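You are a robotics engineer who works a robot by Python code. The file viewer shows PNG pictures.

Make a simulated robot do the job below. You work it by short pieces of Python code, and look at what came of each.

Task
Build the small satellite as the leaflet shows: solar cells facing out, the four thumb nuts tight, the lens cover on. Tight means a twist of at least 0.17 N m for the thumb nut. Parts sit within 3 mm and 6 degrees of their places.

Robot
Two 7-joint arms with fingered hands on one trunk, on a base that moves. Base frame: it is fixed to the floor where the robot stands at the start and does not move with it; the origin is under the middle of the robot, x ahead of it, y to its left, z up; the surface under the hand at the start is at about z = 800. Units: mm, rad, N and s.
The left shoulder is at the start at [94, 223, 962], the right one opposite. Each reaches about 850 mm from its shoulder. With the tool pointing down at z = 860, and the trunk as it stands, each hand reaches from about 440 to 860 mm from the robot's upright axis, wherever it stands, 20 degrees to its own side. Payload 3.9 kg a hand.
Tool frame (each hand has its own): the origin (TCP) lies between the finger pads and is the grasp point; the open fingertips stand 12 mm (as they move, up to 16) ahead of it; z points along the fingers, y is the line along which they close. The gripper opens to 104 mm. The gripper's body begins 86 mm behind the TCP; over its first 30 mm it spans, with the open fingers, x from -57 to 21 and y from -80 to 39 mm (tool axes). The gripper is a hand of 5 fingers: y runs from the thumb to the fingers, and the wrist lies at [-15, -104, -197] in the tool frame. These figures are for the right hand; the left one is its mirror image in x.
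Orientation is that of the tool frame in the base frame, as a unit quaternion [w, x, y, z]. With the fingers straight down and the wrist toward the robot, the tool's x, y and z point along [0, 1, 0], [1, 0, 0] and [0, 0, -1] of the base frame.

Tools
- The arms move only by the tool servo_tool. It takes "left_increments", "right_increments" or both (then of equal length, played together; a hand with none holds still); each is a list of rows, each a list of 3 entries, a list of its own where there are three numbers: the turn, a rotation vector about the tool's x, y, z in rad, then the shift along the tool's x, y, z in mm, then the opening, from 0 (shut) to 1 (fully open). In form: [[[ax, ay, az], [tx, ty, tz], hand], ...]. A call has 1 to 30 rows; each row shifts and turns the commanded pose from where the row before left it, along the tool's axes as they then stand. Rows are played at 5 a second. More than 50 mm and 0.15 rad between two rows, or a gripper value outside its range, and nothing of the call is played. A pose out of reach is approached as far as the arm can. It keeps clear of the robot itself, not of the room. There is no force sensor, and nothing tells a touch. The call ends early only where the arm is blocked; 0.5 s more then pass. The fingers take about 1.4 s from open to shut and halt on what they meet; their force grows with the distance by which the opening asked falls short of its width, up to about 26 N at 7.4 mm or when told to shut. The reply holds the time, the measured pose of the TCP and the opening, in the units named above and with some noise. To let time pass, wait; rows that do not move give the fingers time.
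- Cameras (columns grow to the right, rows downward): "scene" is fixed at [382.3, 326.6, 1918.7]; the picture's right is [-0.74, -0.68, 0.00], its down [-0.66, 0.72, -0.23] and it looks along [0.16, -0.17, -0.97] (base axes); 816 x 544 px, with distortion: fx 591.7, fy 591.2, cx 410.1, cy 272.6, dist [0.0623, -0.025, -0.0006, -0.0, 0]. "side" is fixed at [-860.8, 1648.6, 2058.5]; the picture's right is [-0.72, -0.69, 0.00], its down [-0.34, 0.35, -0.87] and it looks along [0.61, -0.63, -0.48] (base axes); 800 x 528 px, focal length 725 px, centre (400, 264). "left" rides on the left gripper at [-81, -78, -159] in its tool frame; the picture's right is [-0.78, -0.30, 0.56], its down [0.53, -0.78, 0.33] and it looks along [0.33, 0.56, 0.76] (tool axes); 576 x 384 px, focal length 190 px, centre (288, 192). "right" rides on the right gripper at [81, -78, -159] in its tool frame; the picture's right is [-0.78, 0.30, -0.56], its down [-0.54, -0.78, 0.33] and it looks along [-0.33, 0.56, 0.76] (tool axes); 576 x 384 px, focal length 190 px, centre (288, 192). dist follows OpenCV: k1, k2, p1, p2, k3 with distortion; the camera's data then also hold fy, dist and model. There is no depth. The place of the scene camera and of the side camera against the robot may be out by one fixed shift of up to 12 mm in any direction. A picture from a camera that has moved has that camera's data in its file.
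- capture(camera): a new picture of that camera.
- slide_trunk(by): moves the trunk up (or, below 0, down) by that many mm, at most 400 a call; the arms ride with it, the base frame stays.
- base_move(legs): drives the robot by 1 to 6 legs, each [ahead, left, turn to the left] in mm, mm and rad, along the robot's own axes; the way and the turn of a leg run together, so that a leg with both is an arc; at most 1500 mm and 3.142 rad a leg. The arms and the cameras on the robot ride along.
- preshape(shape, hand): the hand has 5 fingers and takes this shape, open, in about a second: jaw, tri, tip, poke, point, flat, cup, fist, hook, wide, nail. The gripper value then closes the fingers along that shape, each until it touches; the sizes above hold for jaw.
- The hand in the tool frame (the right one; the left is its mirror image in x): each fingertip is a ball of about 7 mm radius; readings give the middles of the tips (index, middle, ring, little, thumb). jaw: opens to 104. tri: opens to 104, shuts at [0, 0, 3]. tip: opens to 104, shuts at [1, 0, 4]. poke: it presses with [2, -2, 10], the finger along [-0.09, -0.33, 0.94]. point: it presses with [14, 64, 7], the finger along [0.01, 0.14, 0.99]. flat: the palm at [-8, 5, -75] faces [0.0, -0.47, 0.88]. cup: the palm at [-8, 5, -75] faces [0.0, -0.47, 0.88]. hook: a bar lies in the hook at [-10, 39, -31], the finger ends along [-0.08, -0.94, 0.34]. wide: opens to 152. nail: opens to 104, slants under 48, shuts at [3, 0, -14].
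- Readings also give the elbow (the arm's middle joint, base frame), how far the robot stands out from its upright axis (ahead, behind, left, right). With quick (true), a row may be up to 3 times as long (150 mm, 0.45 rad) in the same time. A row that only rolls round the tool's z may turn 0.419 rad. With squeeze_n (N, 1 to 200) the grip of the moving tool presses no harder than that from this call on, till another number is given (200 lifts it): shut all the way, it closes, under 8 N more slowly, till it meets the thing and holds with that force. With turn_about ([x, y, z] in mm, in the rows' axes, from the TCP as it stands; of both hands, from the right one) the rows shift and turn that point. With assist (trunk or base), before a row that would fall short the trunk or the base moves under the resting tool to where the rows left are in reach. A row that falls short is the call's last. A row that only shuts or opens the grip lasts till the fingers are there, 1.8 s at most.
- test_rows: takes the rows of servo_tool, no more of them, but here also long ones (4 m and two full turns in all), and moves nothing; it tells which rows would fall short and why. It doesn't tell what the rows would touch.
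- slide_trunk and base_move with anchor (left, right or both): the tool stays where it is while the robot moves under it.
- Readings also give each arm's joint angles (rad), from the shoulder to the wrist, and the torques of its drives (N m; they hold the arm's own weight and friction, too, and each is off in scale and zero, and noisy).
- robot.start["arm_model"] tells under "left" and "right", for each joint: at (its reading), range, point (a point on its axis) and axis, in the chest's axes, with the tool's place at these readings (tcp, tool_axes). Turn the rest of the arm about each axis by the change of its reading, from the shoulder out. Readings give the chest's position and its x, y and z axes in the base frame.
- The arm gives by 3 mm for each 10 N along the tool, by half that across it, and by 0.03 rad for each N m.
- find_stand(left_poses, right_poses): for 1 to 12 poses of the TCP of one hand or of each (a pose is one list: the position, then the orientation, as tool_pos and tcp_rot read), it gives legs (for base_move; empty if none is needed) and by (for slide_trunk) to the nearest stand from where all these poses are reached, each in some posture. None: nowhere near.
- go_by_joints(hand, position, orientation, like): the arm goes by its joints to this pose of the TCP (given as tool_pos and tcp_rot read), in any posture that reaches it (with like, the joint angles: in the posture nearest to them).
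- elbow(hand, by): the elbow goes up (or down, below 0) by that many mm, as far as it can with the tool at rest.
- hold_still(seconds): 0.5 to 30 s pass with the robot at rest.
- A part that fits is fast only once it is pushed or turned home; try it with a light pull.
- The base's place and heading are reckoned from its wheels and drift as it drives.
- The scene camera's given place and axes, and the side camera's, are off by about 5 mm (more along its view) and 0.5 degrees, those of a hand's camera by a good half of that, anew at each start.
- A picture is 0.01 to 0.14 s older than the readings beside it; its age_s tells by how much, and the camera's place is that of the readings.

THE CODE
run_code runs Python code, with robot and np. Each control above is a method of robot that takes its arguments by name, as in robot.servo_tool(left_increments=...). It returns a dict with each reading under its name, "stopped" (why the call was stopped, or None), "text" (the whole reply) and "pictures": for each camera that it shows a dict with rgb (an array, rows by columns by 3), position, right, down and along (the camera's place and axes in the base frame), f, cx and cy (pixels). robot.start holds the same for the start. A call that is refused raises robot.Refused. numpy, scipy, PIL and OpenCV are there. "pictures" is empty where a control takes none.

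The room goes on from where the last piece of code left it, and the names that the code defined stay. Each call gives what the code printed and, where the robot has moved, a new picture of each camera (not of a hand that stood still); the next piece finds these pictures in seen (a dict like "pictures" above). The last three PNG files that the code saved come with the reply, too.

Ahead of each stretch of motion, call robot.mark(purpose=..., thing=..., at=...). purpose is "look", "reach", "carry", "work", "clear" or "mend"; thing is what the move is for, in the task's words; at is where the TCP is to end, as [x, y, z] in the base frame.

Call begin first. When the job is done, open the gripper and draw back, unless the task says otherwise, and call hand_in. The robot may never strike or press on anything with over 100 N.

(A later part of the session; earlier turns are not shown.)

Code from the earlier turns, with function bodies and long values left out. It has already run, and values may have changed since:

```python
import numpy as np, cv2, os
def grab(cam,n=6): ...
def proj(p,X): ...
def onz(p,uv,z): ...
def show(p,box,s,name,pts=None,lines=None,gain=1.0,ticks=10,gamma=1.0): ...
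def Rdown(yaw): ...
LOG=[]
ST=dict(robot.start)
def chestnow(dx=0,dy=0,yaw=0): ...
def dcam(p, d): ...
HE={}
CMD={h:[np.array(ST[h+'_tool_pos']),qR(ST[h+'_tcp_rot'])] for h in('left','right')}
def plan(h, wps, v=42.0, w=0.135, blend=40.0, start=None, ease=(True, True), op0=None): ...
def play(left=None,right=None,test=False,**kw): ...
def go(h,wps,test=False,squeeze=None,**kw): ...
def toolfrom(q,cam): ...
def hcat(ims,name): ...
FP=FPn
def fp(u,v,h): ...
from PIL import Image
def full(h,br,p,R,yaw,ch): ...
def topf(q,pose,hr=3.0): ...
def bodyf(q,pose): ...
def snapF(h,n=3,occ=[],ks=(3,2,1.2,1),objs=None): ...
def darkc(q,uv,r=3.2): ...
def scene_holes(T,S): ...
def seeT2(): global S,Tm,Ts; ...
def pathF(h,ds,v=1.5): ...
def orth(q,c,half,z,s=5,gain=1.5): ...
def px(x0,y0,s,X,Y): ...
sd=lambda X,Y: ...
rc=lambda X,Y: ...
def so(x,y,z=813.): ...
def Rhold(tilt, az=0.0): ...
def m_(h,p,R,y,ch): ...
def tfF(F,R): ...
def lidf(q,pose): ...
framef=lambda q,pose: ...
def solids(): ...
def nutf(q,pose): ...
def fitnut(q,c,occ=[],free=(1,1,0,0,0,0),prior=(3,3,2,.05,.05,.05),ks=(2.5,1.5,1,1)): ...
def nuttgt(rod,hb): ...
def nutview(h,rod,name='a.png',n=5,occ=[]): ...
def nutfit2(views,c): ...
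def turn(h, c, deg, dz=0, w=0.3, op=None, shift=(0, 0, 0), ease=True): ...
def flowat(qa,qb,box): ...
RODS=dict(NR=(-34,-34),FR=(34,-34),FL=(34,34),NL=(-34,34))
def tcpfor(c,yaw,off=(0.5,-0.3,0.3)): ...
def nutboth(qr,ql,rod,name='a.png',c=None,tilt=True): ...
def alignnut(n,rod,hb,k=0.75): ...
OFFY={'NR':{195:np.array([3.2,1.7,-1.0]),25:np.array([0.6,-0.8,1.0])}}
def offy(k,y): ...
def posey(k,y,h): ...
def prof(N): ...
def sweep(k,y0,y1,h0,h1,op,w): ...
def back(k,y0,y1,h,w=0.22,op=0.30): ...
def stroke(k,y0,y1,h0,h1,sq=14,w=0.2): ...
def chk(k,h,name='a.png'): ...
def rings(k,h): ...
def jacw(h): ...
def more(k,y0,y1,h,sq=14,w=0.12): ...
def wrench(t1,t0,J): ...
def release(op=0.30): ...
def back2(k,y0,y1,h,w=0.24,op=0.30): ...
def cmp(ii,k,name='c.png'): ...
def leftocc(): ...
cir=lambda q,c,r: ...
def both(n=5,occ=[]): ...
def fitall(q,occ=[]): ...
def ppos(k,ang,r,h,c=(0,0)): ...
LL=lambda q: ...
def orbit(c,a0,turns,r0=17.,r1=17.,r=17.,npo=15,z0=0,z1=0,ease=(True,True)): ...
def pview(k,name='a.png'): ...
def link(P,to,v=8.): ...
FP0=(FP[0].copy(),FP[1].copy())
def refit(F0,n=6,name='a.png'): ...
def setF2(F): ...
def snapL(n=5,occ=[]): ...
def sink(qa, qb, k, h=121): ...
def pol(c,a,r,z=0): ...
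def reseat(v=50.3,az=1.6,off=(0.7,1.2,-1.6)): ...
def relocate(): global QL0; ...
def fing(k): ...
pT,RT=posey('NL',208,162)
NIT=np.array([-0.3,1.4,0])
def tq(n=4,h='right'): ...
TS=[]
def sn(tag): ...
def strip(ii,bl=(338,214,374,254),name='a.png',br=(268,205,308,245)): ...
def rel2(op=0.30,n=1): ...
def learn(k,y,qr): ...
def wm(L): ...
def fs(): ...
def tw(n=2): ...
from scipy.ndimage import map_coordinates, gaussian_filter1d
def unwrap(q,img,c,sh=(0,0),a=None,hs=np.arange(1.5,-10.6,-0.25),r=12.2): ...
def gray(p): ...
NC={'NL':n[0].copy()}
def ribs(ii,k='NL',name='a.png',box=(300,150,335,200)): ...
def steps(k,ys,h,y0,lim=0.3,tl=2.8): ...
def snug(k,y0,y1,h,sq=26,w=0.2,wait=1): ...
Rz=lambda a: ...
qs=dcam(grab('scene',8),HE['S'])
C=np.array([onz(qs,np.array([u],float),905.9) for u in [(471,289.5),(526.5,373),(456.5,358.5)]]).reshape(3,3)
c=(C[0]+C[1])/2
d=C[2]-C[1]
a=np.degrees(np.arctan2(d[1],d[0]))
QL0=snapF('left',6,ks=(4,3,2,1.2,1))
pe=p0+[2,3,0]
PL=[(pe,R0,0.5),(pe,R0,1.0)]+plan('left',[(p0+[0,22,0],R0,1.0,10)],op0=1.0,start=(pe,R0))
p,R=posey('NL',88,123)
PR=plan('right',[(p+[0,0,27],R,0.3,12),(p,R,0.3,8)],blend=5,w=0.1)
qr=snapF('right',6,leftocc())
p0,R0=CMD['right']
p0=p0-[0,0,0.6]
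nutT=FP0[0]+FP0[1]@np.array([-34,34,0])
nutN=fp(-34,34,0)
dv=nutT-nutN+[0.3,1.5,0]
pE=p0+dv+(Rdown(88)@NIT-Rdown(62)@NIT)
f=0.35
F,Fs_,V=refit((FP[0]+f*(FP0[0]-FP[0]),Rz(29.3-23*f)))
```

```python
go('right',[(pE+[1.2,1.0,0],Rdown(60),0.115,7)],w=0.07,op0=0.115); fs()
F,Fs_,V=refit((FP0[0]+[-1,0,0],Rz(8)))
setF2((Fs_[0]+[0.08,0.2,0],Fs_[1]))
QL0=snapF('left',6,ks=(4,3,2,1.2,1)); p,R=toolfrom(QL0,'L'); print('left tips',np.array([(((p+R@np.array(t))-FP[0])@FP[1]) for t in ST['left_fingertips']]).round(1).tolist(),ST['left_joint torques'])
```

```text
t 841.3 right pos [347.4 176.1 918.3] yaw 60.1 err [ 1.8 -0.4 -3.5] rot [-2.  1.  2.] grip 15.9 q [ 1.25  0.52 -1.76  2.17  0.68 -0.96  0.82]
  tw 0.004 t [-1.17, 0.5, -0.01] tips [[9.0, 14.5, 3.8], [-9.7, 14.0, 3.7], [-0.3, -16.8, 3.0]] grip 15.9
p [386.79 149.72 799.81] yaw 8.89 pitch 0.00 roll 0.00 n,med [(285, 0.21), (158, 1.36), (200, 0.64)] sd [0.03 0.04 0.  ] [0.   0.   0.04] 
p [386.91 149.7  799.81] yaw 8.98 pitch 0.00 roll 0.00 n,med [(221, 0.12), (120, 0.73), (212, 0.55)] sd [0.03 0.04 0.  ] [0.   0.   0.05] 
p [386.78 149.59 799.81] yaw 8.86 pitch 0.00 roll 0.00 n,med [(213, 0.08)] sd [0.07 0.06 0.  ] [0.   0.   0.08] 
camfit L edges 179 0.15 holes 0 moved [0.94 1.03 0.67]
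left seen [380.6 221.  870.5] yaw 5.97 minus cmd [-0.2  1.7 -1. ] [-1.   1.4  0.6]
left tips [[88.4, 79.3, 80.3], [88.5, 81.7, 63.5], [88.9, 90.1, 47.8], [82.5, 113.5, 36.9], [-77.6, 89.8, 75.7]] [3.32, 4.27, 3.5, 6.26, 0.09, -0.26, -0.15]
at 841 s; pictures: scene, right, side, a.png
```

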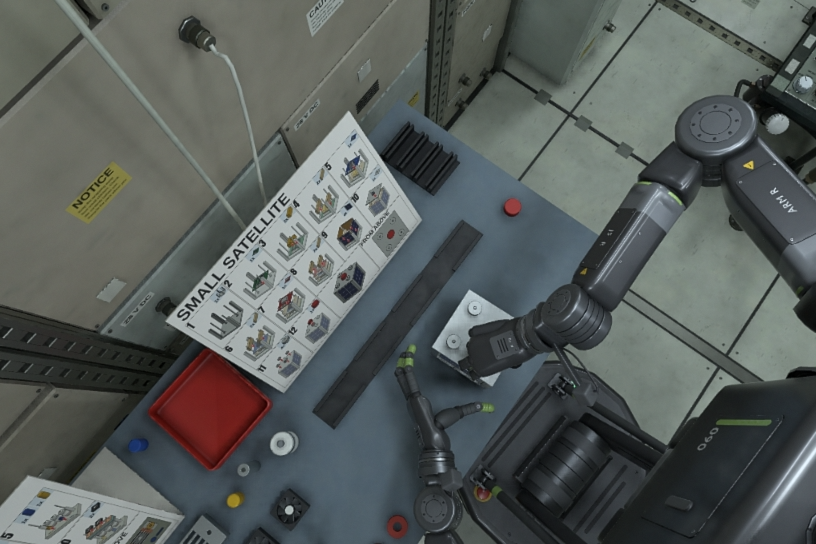

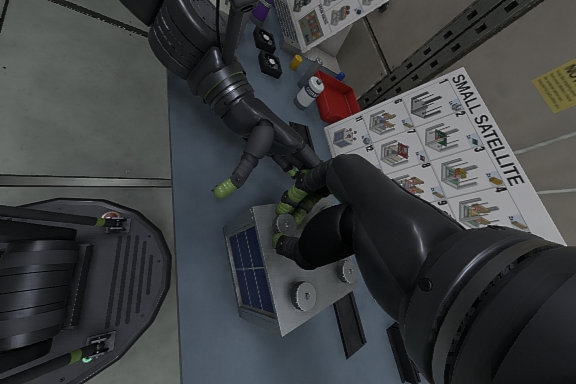

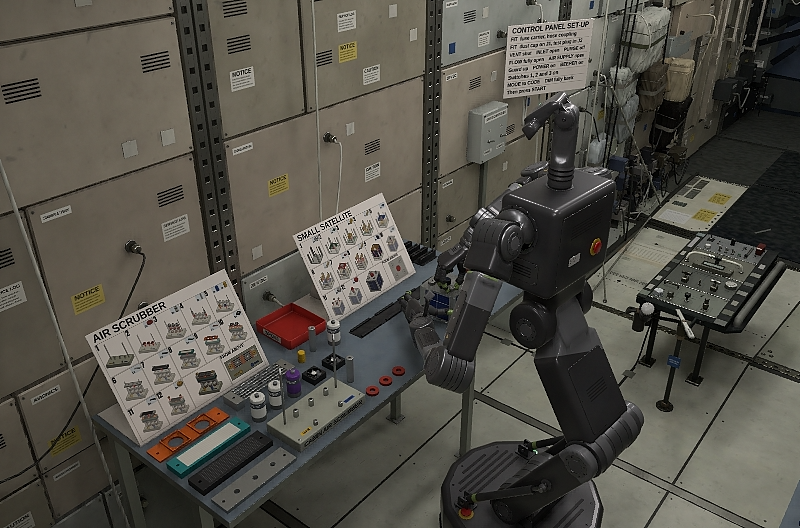

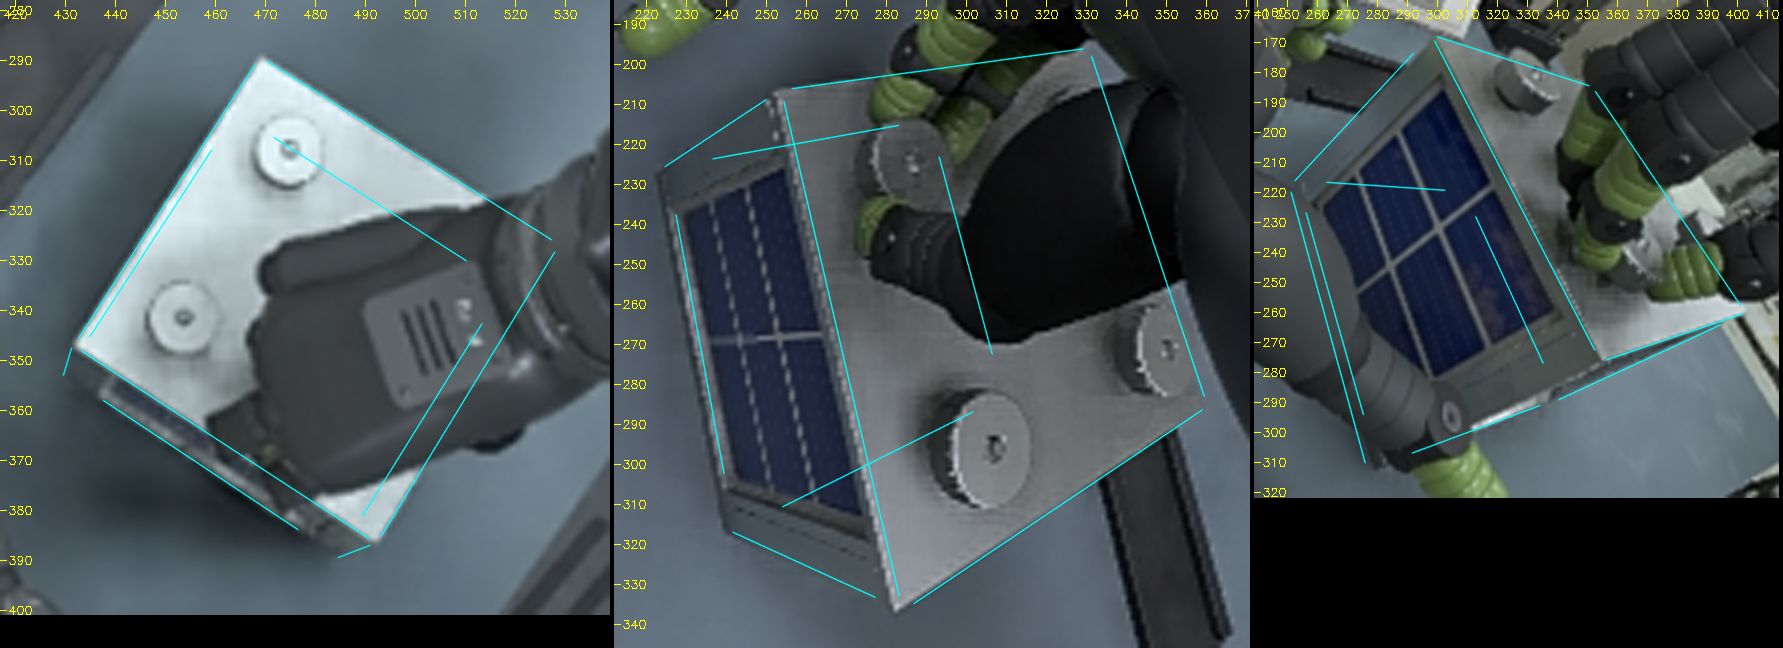

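```python
Rn=Rhold(15,1.4); pn=fp(0.4,47.3,69.3)-np.array([0.3,1.4,-1.6])
robot.mark(purpose='reach',thing='satellite frame, to steady it',at=pn.round(1).tolist())
LO=0.73
play(left=plan('left',[(pn,Rn,0.9,8)],op0=1.0,w=0.06)+[(pn,Rn,LO)],squeeze_n=26)
relocate(); print(FP[0],np.degrees(np.arctan2(FP[1][1,0],FP[1][0,0]))); fs()
qr=snapF('right',6,leftocc()); p,R=toolfrom(QL0,'L'); T=np.array(ST['left_fingertips'])
u=proj(qr,p+R@T[4])[0]; v=proj(QL0,p+R@T[4])[0]
hcat([show(qr,np.r_[u-35,u+35].astype(int),9,None,gain=1.7,lines=[cir(qr,p+R@T[4],7)]),show(QL0,np.r_[v-35,v+35].astype(int),9,None,gain=1.7,lines=[cir(QL0,p+R@T[4],7)])],'a.png')
```

```text
t 843.6 left pos [379.6 195.1 868.8] yaw 10.3 err [-0.1 -0.1 -1.9] rot [-5. -5.  1.] grip 126.8 q [-0.18  0.62 -0.62  1.89  2.18 -0.03 -0.41]
p [387.64 150.28 799.81] yaw 8.26 pitch 0.00 roll 0.00 n,med [(228, 0.08)] sd [0.07 0.06 0.  ] [0.   0.   0.08] 
camfit L edges 130 0.12 holes 0 moved [1.32 0.55 0.45]
left seen [379.2 197.3 869.6] yaw 10.30 minus cmd [-0.5  2.1 -1.1] [-2.7 -3.8  0.7]
[[66.2, 51.6, 77.2], [66.5, 55.9, 59.7], [64.5, 60.7, 45.1], [60.4, 83.8, 34.0], [-66.8, 47.9, 70.6]] [3.61, 2.77, 3.86, 6.8, -0.03, -0.07, -0.08]
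[387.72469621 150.47970193 799.81485592] 8.263214677354433
  tw -0.051 t [-0.7, 0.37, -0.04] tips [[9.0, 14.5, 3.8], [-9.2, 14.4, 4.5], [0.2, -16.6, 3.0]] grip 14.9
camfit R edges 164 0.13 holes 0 moved [ 1.92 -1.53  1.39]
right seen [348.4 176.3 921.4] yaw 60.09 minus cmd [ 2.8 -0.2 -0.4] [ 0.9 -3.2  1.6]
at 844 s; pictures: scene, left, side, a.png
```

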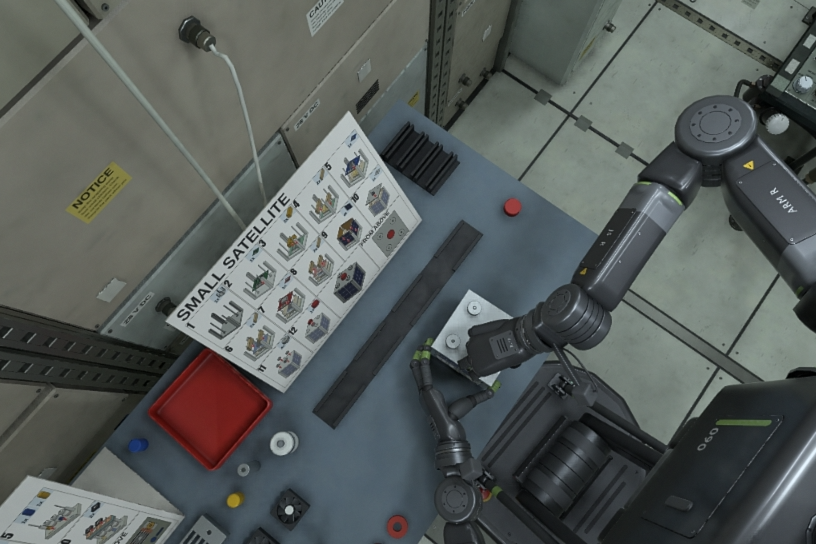

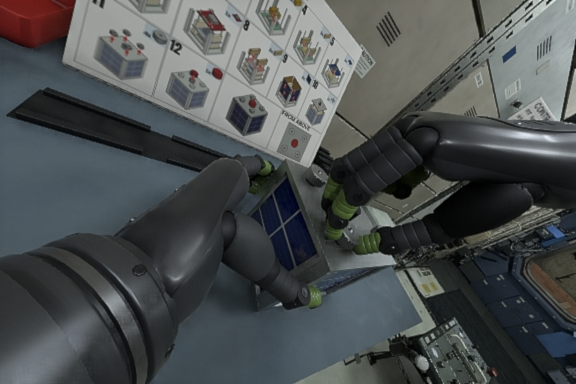

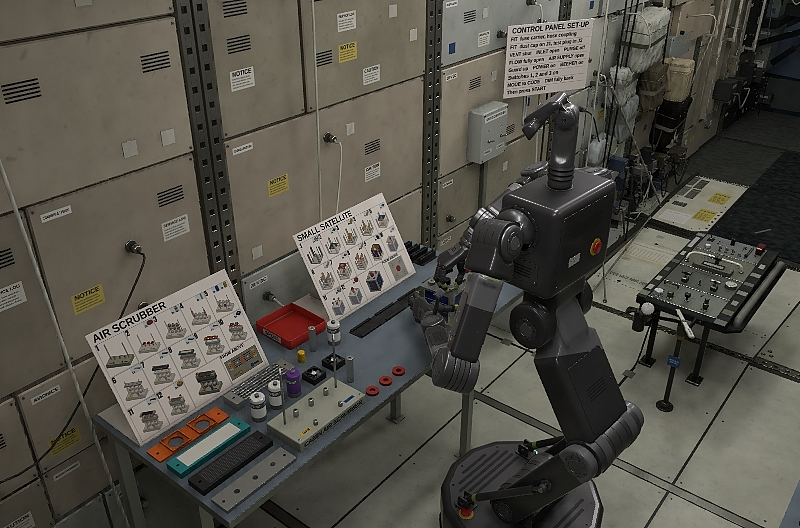

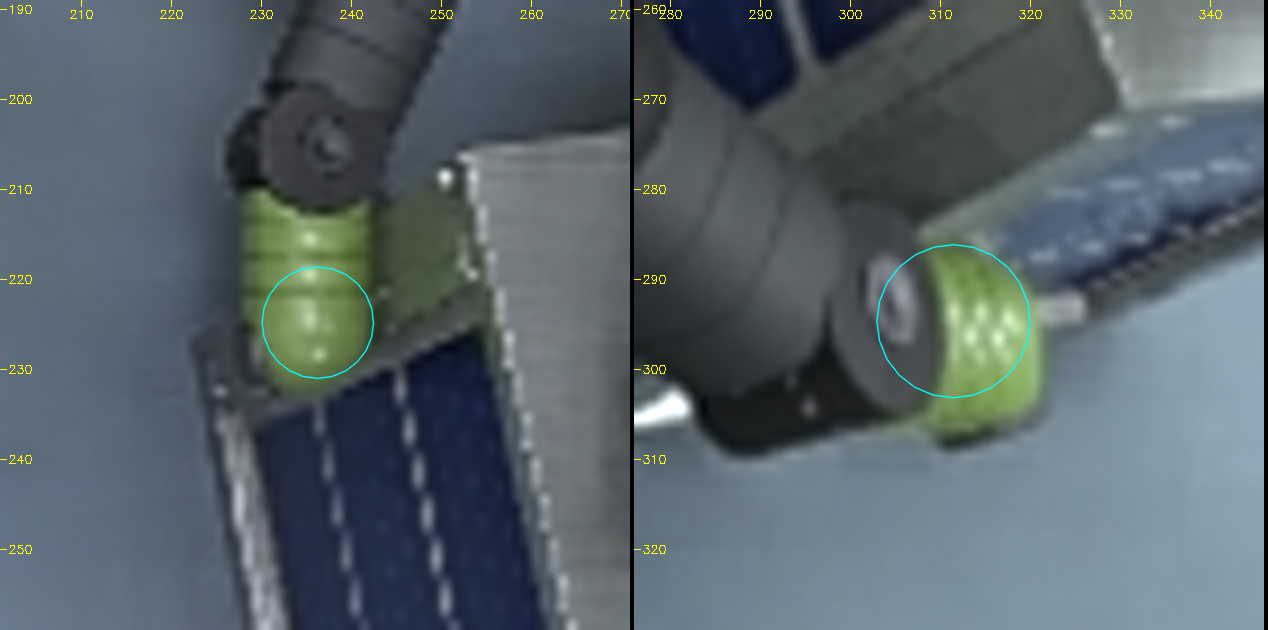

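```python
learn('NL',60,qr)
QLN=QL0; NC['NL']=fp(-34.9,33.4,121.4)
def turn(k,y0,y1,h,op,w=0.18,pre=0):
    N=max(1,int(np.ceil(abs(np.radians(y1-y0))/w))); d0=CMD['right'][0]-posey(k,y0,h)[0]
    P=[(CMD['right'][0],CMD['right'][1],op)]*pre+[(posey(k,y0+(y1-y0)*(i+1)/N,h)[0]+d0*max(0,1-(i+1)/3),Rdown(y0+(y1-y0)*(i+1)/N),op) for i in range(N)]
    play(right=P,squeeze_n=26); fs(); sn(y1); print('   L',ST['left_grip_width'],ST['left_fingertips'][4])
i0=len(TS); sn(60)
OFFY['NL'][60]=CMD['right'][0]*0+(fp(*RODS['NL'],121.6)-Rdown(60)@NIT-CMD['right'][0]); print(OFFY['NL'])
turn('NL',60,42,121.6,0.085)
turn('NL',42,30,121.6,0.085)
ribs(range(i0,len(TS))); strip(range(i0,len(TS)),name='b.png')
```

```text
nut rel rod [ -0.36  -0.55 120.4 ] in tool [0.76 2.28 1.16] off [ 3.07  0.35 -0.44] was [3.21 0.14 0.4 ] tcp h 121.6
{208: array([4. , 2.5, 0. ]), 140: array([4.2, 1.2, 0.3]), 0: array([ 3.2,  0. , -0.4]), 88: array([3.27017995, 0.41956242, 0.41870646]), 60: array([ 2.59740018,  1.64636258, -0.40059862])}
t 845.5 right pos [347.2 178.4 919.5] yaw 42.1 err [ 2.   1.  -2.3] rot [ 2. -5.  2.] grip 13.3 q [ 1.14  0.47 -1.69  2.22  0.49 -1.25  1.14]
  tw 0.031 t [-0.9, 0.02, 0.02] tips [[8.2, 12.4, 3.9], [-9.3, 15.5, 4.0], [-1.3, -16.1, 3.3]] grip 13.3
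   L 118.8 [0.0, -63.2, -1.0]
t 846.4 right pos [346.9 177.7 918. ] yaw 30.4 err [ 2.  -0.3 -3.8] rot [ 6. -6.  7.] grip 13.5 q [ 1.1   0.41 -1.68  2.22  0.42 -1.43  1.33]
  tw 0.108 t [-0.57, -0.77, -0.03] tips [[8.9, 11.6, 3.4], [-10.5, 14.6, 3.9], [6.4, -13.7, 2.2]] grip 13.5
   L 117.7 [-1.6, -62.8, -1.5]
at 846 s; pictures: scene, right, left, side, a.png, b.png
```

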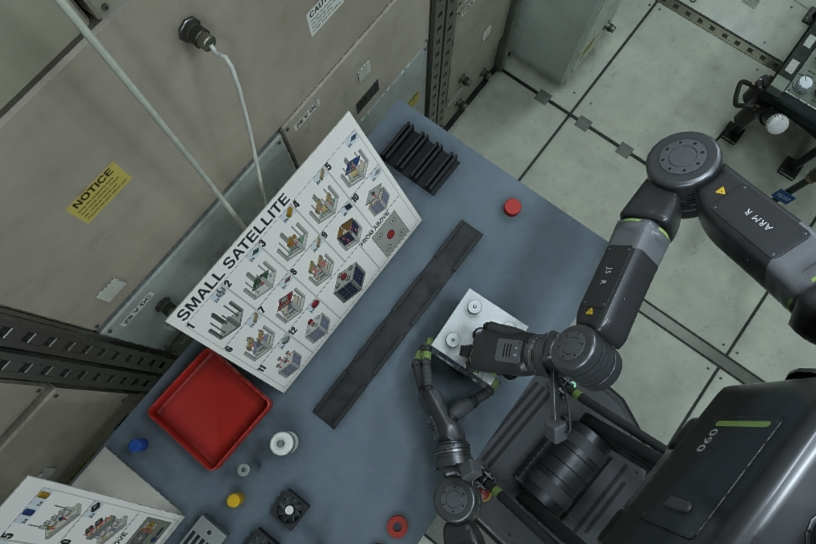

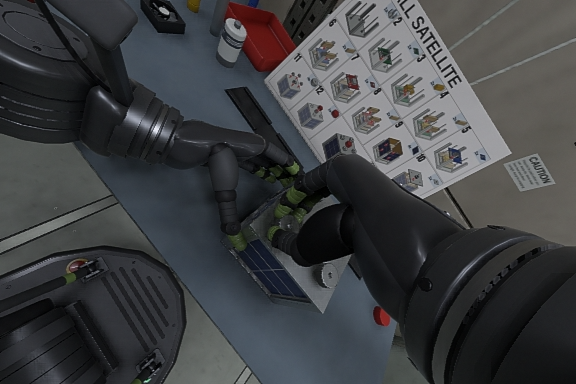

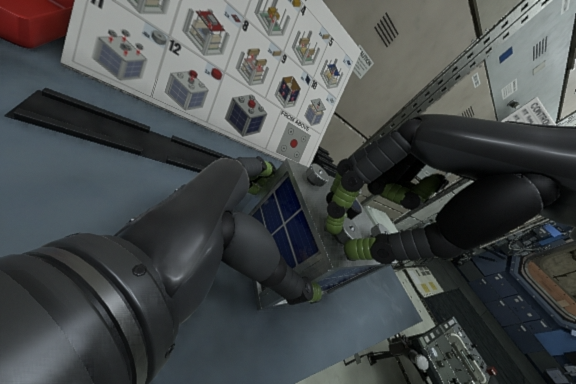

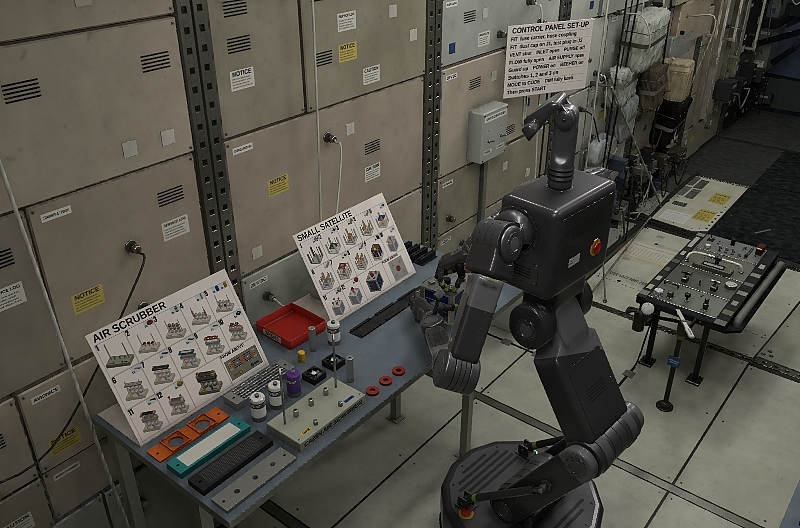

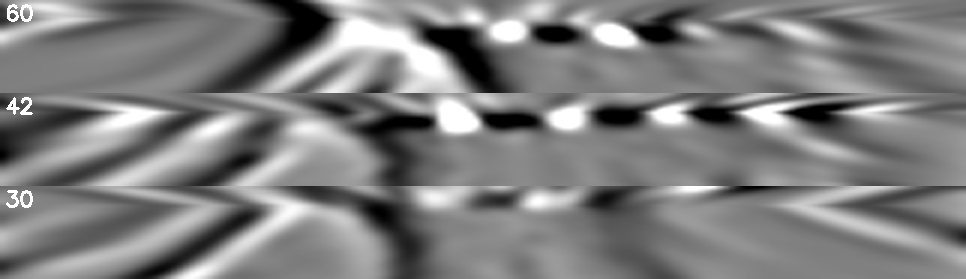

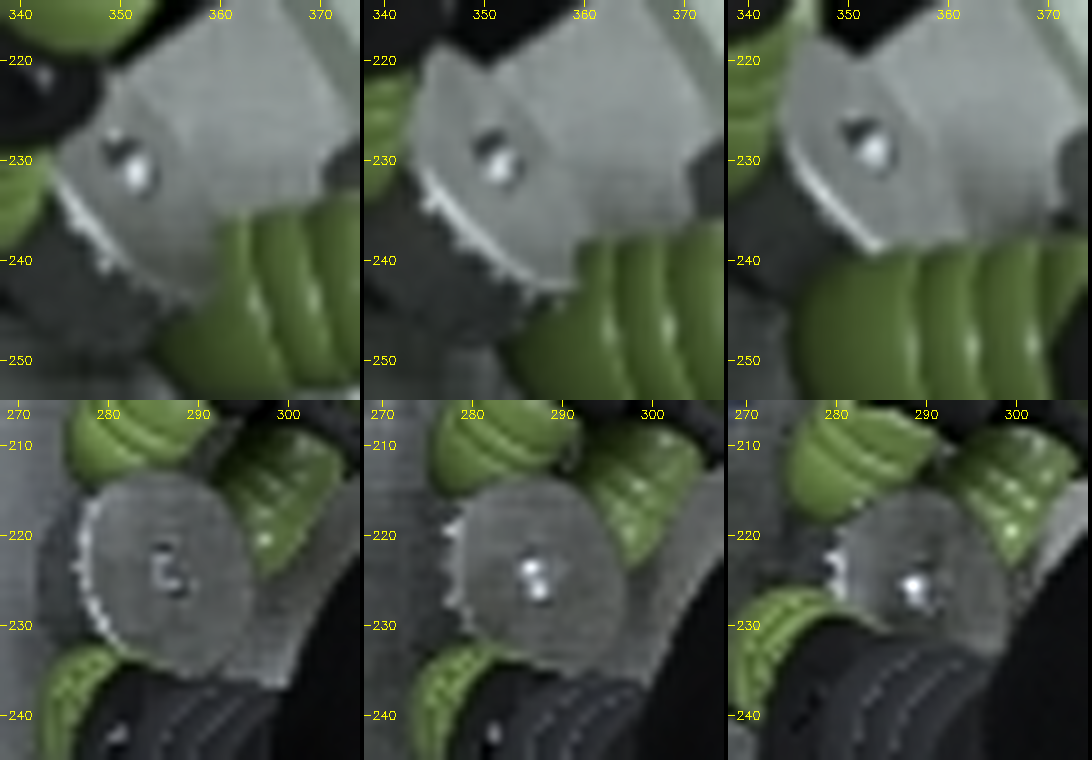

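```python
NIT=np.array([1.7,1.4,0])
for y0,y1 in((30,18),(18,6)):
    turn('NL',y0,y1,122.0,0.085,w=0.11)
    T=np.array(ST['right_fingertips'])
    if T[4,0]>8 or T[4,0]<-5 or T[0,1]<8: break
def ribs(ii,k='NL',name='a.png',box=None):
    ims=[]; u=proj(QLN,NC[k][None])[0]
    for i in ii:
        qq=dict(QLN); qq['f32']=TS[i][2]['f32']; qq['rgb']=TS[i][2]['rgb']; qq.pop('spl',None); g=gray(qq)
        # rod tip as the nut's own landmark
        g0=gray(QLN); x,y=RT[k]; t=g0[y-4:y+5,x-4:x+5].astype(np.float32); S=g[y-9:y+10,x-9:x+10].astype(np.float32)
        M=cv2.matchTemplate(cv2.resize(S,None,fx=8,fy=8,interpolation=cv2.INTER_CUBIC),cv2.resize(t,None,fx=8,fy=8,interpolation=cv2.INTER_CUBIC),cv2.TM_CCOEFF_NORMED); _,mx,_,loc=cv2.minMaxLoc(M); f=np.array(loc)/8-5
        U,a0=unwrap(QLN,g,NC[k],f,hs=np.arange(1.5,-6.1,-0.25)); Hh=U-gaussian_filter1d(U,7,axis=1)
        im=np.clip(128+Hh*9,0,255).astype(np.uint8); im=cv2.resize(im,None,fx=6,fy=3,interpolation=cv2.INTER_CUBIC); cv2.putText(im,'%s %.1f %.1f %.2f'%(TS[i][0],f[0],f[1],mx),(5,20),0,0.7,255,2); ims.append(im)
    Image.fromarray(np.vstack(ims)).save(name)
RT={'NL':(351,230)}
ribs(range(i0,len(TS))); strip(range(i0+1,len(TS)),bl=(332,212,368,252),name='b.png')
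```

```text
t 847.4 right pos [346.8 179.9 918.8] yaw 18.4 err [ 1.8  2.6 -3.3] rot [ 5. -4.  7.] grip 13.6 q [ 1.04  0.34 -1.65  2.21  0.37 -1.63  1.49]
  tw 0.050 t [-0.55, -1.21, -0.14] tips [[8.8, 9.6, 3.1], [-8.8, 17.1, 4.9], [2.1, -14.0, 3.3]] grip 13.6
   L 118.5 [0.1, -62.8, -0.7]
t 848.3 right pos [346.3 180.4 919.4] yaw 6.2 err [ 1.6  3.  -2.8] rot [ 2. -4.  3.] grip 12.9 q [ 1.01  0.26 -1.63  2.17  0.35 -1.8   1.66]
  tw 0.116 t [-0.39, -1.86, -0.17] tips [[8.8, 7.5, 3.1], [-8.5, 18.0, 3.8], [-1.2, -14.2, 1.9]] grip 12.9
   L 118.4 [0.1, -62.8, -0.7]
at 848 s; pictures: scene, right, side, a.png, b.png
```

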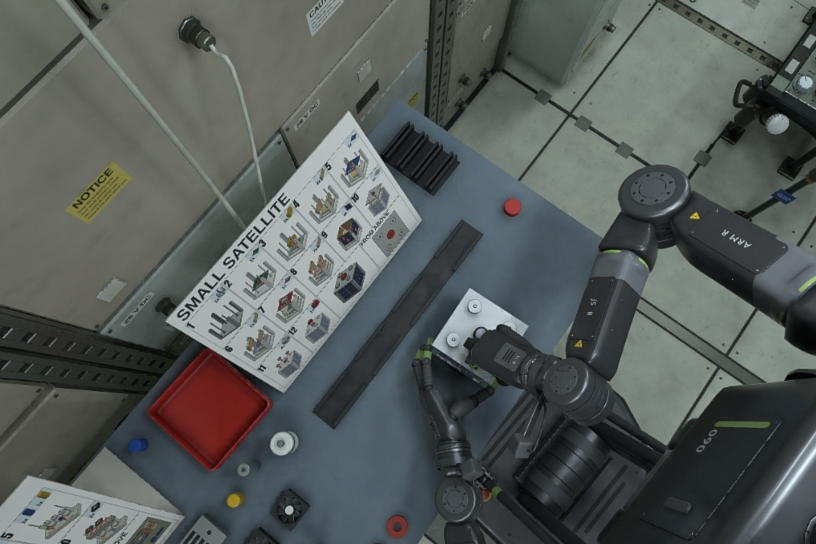

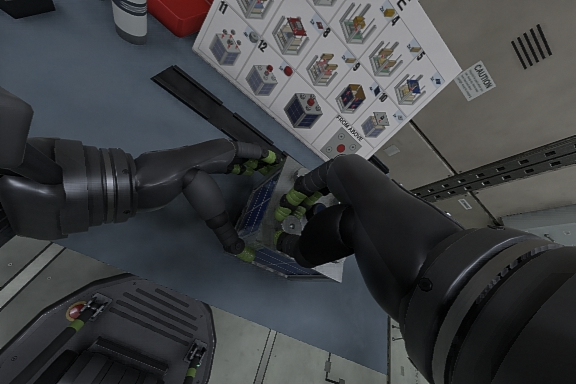

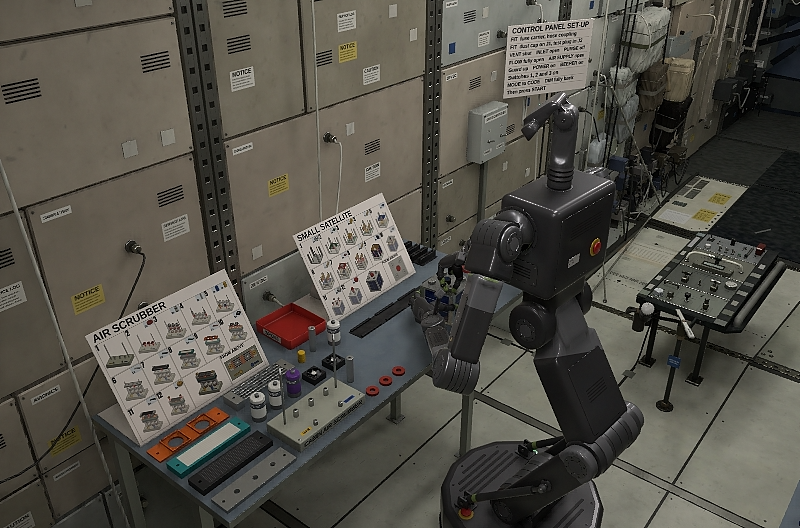

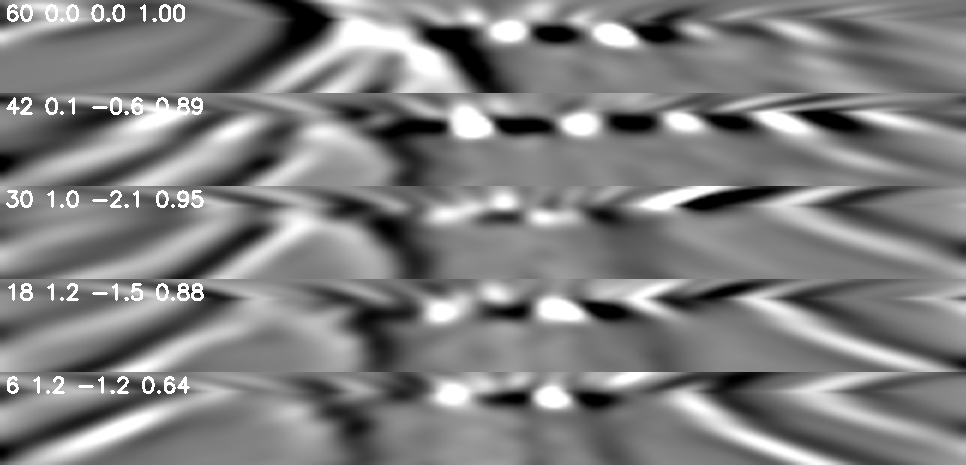

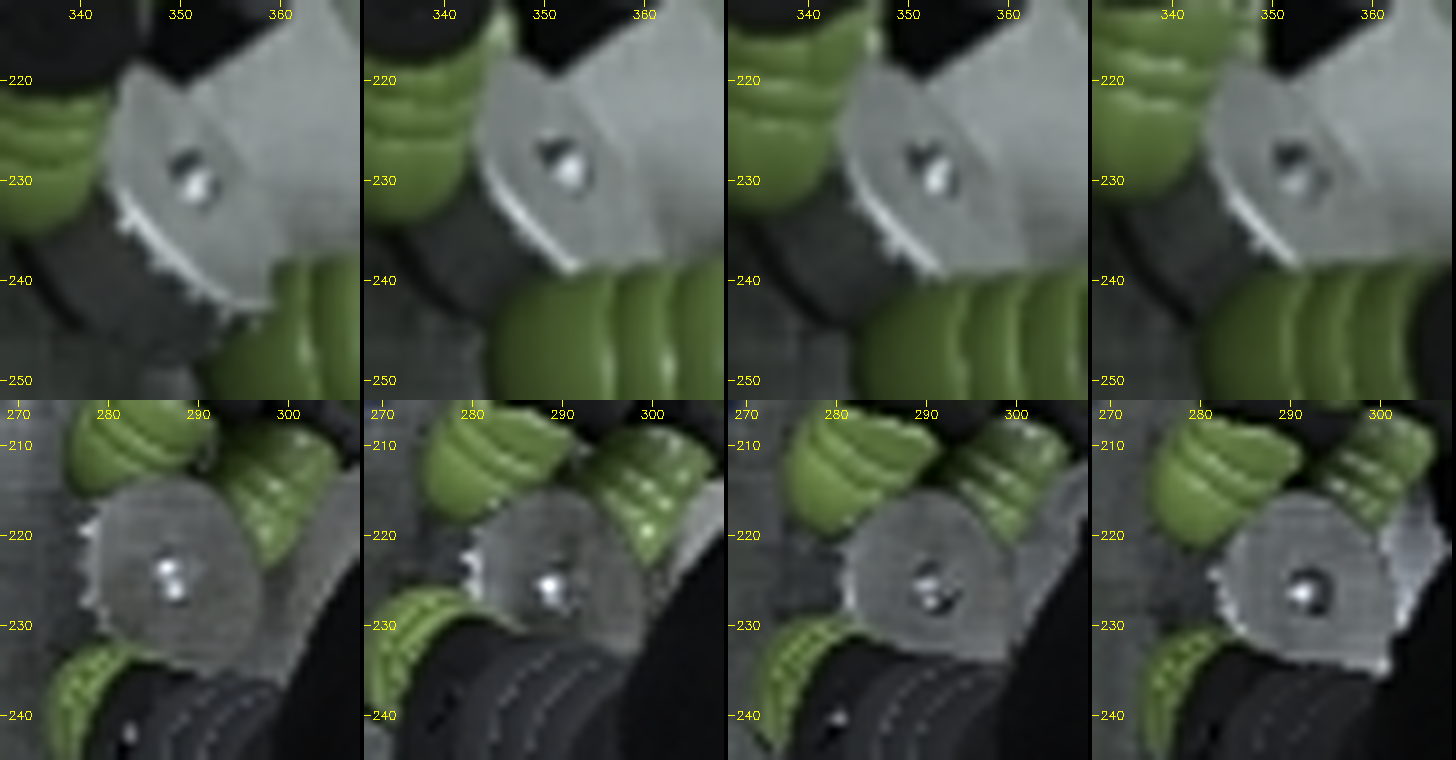

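```python
NIT=np.array([0.2,1.4,0])
base={200:np.array([4.0,2.2,0.2]),100:np.array([3.3,0.7,0.3]),10:np.array([2.8,0.2,-0.3])}
for k in('FL','FR','NR'): OFFY[k]={a:b.copy() for a,b in base.items()}
def hop(k,y0,y1,h=122.6,up=24,op=0.30,first=True):
    p0,R0=CMD['right']; p1,R1=posey(k,y1,h)
    N=int(np.ceil(abs(np.radians(y1-y0))/0.145+4)); f=np.array(prof(N)); P=[(p0,R0,op)] if first else []
    t=np.arange(1,N+1)/N; sm=lambda x:(lambda s:s*s*(3-2*s))(np.clip(x,0,1))
    for ti,fi in zip(t,f):
        g=sm((ti-0.16)/0.66); z=up*sm(ti/0.2)*sm((1-ti)/0.22)
        P.append((p0+g*(p1-p0)+[0,0,z],Rdown(y0+fi*(y1-y0)),op))
    return P
robot.mark(purpose='reach',thing='far-left thumb nut',at=posey('FL',195,122.6)[0].round(1).tolist())
P=hop('FL',6,195); print(np.array([(p-FP[0])@FP[1] for p,R,o in P]).round(0).T)
play(right=P,squeeze_n=26); fs()
def lchk():
    global QL0
    QL0=snapF('left',5,ks=(4,3,2,1.2,1)); p,R=toolfrom(QL0,'L'); T=np.array([(((p+R@np.array(t))-FP[0])@FP[1]) for t in ST['left_fingertips']]); print('left tips',T[[0,1,4]].round(1).tolist(),ST['left_grip_width']); return T[4,1]
relocate(); print(FP[0],np.degrees(np.arctan2(FP[1][1,0],FP[1][0,0])))
HN=120.9; qr=snapF('right',6,leftocc()); learn('FL',195,qr)
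```

```text
[[-39. -39. -39. -39. -39. -38. -37. -34. -31. -27. -22. -17. -11.  -5.   1.   6.  12.  17.  22.  25.  28.  30.  31.  31.  31.  31.  31.  31.]
 [ 33.  33.  33.  33.  33.  33.  33.  33.  33.  33.  33.  33.  33.  33.  33.  33.  33.  33.  33.  33.  33.  33.  33.  33.  33.  33.  33.  33.]
 [122. 125. 130. 136. 142. 146. 146. 146. 146. 146. 146. 146. 146. 146. 146. 146. 146. 146. 146. 146. 146. 146. 145. 140. 135. 129. 124. 122.]]
t 856.0 right pos [415.3 185.  919.6] yaw -165.3 err [ 1.5 -2.4 -2.6] rot [-3. -0. -5.] grip 31.8 q [ 1.36 -0.07 -1.73  1.02  1.95 -1.77 -2.28]
  tw 0.007 t [0.61, -0.42, 0.04] tips [[9.2, 22.2, 3.7], [-8.2, 23.2, 3.8], [0.6, -23.3, 3.5]] grip 31.8
p [389.26 147.96 799.81] yaw 7.72 pitch 0.00 roll 0.00 n,med [(168, 0.05)] sd [0.07 0.06 0.  ] [0.   0.   0.08] 
camfit L edges 138 0.1 holes 0 moved [ 1.09 -0.57 -0.56]
left seen [381.2 196.  868. ] yaw 10.13 minus cmd [ 1.5  0.8 -2.7] [ -3.7 -11.3  -2.3]
[[65.0, 52.6, 75.9], [64.1, 55.0, 59.6], [64.5, 60.8, 43.2], [56.6, 81.8, 32.1], [-65.3, 46.6, 68.9]] [2.25, 4.27, 2.74, 4.46, 0.04, 0.27, -0.01]
[389.33805851 148.15877285 799.81485592] 7.724771438852858
camfit R edges 183 0.07 holes 0 moved [3.56 1.78 1.63]
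right seen [418.2 187.4 922.2] yaw -165.28 minus cmd [ 4.4 -0.   0. ] [-4.2 -1.7 -5. ]
nut rel rod [ -0.26   0.34 120.9 ] in tool [0.66 0.24 1.51] off [ 4.7  -0.32  0.01] was [3.96 2.12 0.2 ] tcp h 122.4
at 856 s; pictures: scene, right, side
```

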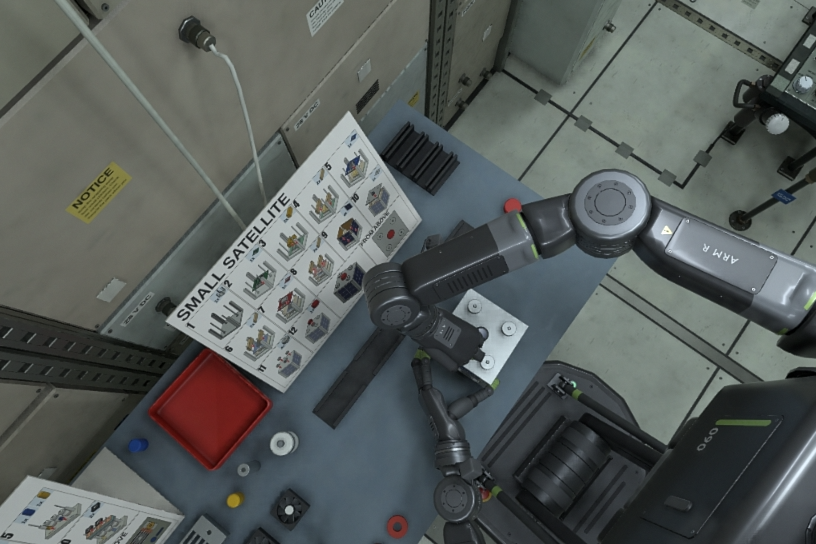

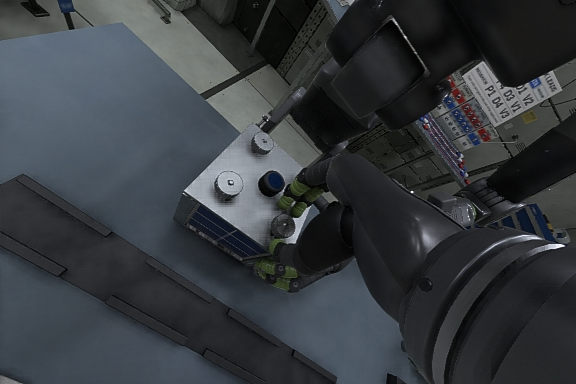

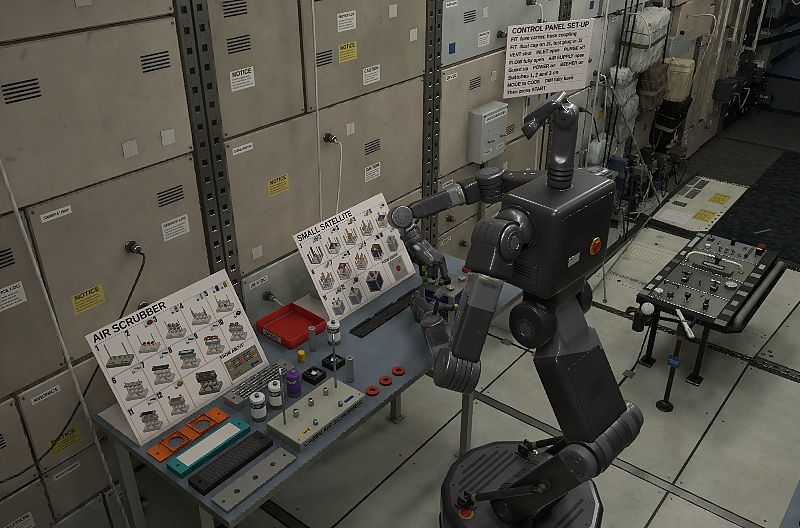

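```python
def run(k,ys,h=122.4,op=0.115,close=True):
    for y0,y1 in zip(ys[:-1],ys[1:]):
        P=[(posey(k,y0,h)[0],Rdown(y0),0.3),(posey(k,y0,h)[0],Rdown(y0),op)] if close and y0==ys[0] else []
        if P: c=CMD['right']; CMD['right']=[P[-1][0],P[-1][1]]
        S=sweep(k,y0,y1,h,h,op,0.2)
        if P: CMD['right']=c
        play(right=P+S,squeeze_n=26); fs(); sn(y1)
        T=np.array(ST['right_fingertips'])
        if abs(T[4,0])>4 or T[0,1]<11 or T[1,1]>17: print('resists'); return y1
    return y1
robot.mark(purpose='work',thing='far-left thumb nut',at=posey('FL',10,122.4)[0].round(1).tolist())
i0=len(TS); y=run('FL',(195,135,70,10))
strip(range(i0,len(TS)),bl=(300,160,336,200))
```

```text
t 858.8 right pos [418.1 184.2 920.8] yaw 135.1 err [ 2.3 -1.  -1.2] rot [-2. -5.  2.] grip 16.2 q [ 1.33  0.27 -1.65  1.39  2.01 -1.2  -1.39]
  tw 0.002 t [0.74, 0.36, 0.02] tips [[9.4, 13.8, 3.8], [-9.3, 15.3, 4.2], [-1.7, -16.5, 1.9]] grip 16.2
t 861.0 right pos [415.4 183.7 922.1] yaw 70.2 err [ 0.4 -0.8 -0. ] rot [0. 0. 3.] grip 16.1 q [ 1.41  0.48 -1.83  1.89  1.08 -0.68  0.38]
  tw 0.178 t [-0.89, 0.43, 0.02] tips [[8.1, 13.0, 4.1], [-8.5, 15.7, 4.1], [-2.1, -14.9, 2.5]] grip 16.1
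t 862.9 right pos [415.4 190.  923. ] yaw 10.4 err [1.1 4.2 0.5] rot [22. -5.  7.] grip 15.0 q [ 1.17  0.3  -1.65  2.    0.48 -1.53  1.57]
  tw 0.041 t [-1.2, -2.0, -0.23] tips [[8.2, 8.5, 2.7], [-8.2, 16.6, 4.2], [0.8, -14.8, 1.6]] grip 15.0
resists
at 863 s; pictures: scene, right, side, a.png
```

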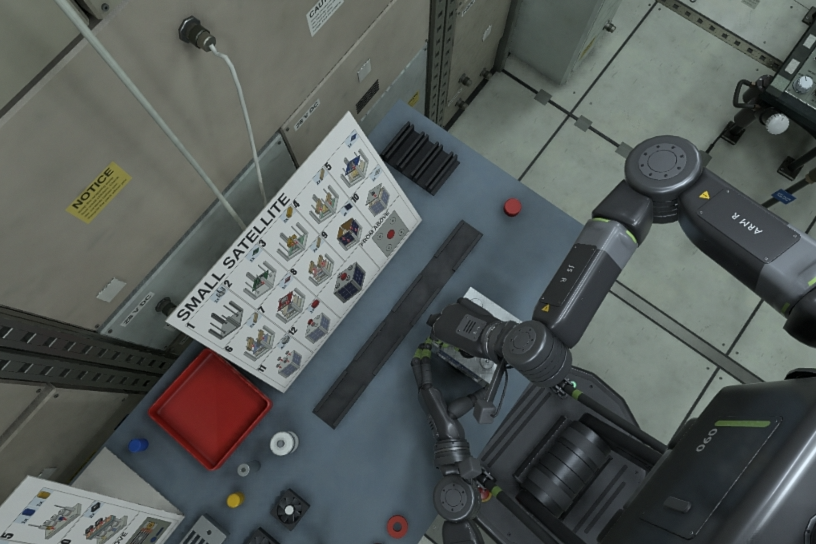

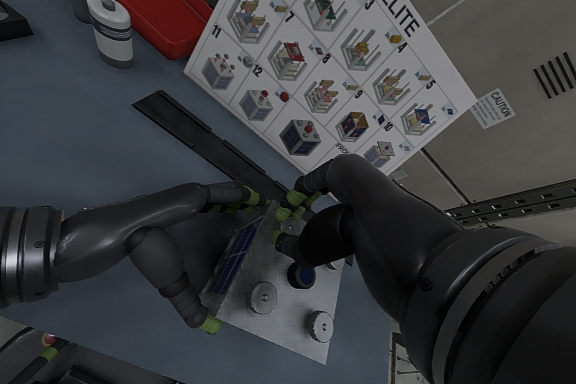

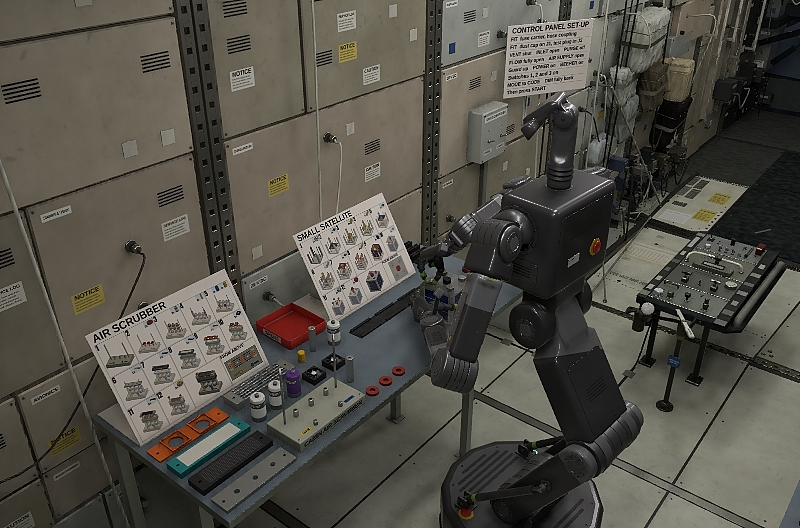

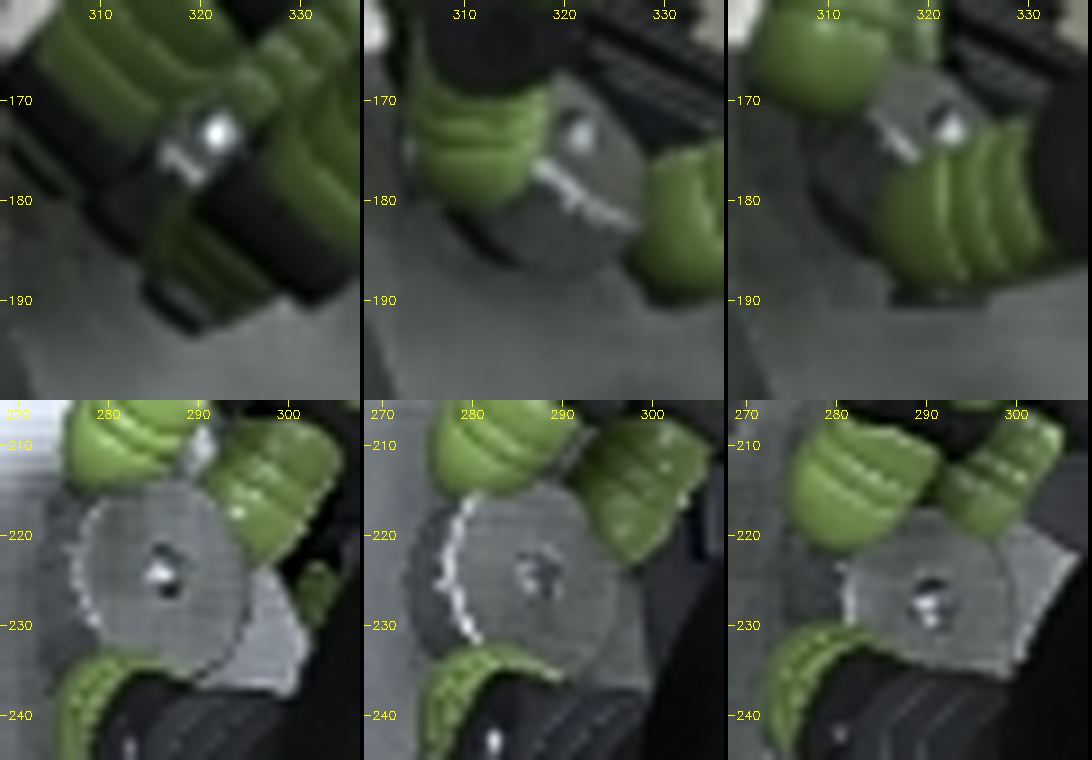

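```python
for k in('FR','NR'): OFFY[k]={200:np.array([4.2,1.0,0.0]),100:np.array([3.0,0.3,0.4]),10:np.array([2.6,0.6,0.0])}
robot.mark(purpose='reach',thing='far-right thumb nut',at=posey('FR',200,122.4)[0].round(1).tolist())
play(right=hop('FR',10,200,h=122.4),squeeze_n=26); fs()
relocate(); print(FP[0],np.degrees(np.arctan2(FP[1][1,0],FP[1][0,0])))
HN=121.0; qr=snapF('right',6,leftocc()); learn('FR',200,qr)
```

```text
t 870.3 right pos [427.1 115.8 921.6] yaw -160.2 err [ 2.5 -2.9 -0.6] rot [-1. -2. -4.] grip 33.1 q [ 1.4   0.1  -1.76  1.19  1.92 -1.79 -2.37]
  tw 0.005 t [0.45, -0.37, 0.03] tips [[8.4, 23.3, 2.7], [-8.7, 22.7, 3.7], [0.5, -24.6, 2.7]] grip 33.1
p [389.42 146.94 799.81] yaw 7.17 pitch 0.00 roll 0.00 n,med [(213, 0.06)] sd [0.06 0.06 0.  ] [0.   0.   0.07] 
camfit L edges 134 0.08 holes 0 moved [-0.24  0.72 -0.09]
left seen [382.  196.4 869.2] yaw 10.45 minus cmd [ 2.4  1.3 -1.5] [-1.4 -7.4  3.3]
[[66.2, 54.2, 76.0], [63.9, 57.0, 59.4], [62.8, 62.1, 44.5], [56.4, 84.1, 33.2], [-65.0, 47.6, 68.5]] [2.08, 4.7, 2.01, 6.04, 0.16, -0.37, 0.09]
[389.49945541 147.14330952 799.81485592] 7.174064503628567
camfit R edges 186 0.2 holes 0 moved [ 1.72 -1.08  1.21]
right seen [428.5 118.2 922.6] yaw -160.37 minus cmd [ 3.8 -0.5  0.4] [-0.4 -0.4 -6.4]
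nut rel rod [  0.06   0.53 121.  ] in tool [-0.31  0.97  1.83] off [ 3.85 -1.02  0.43] was [4.2 1.  0. ] tcp h 122.8
at 870 s; pictures: scene, right, side
```

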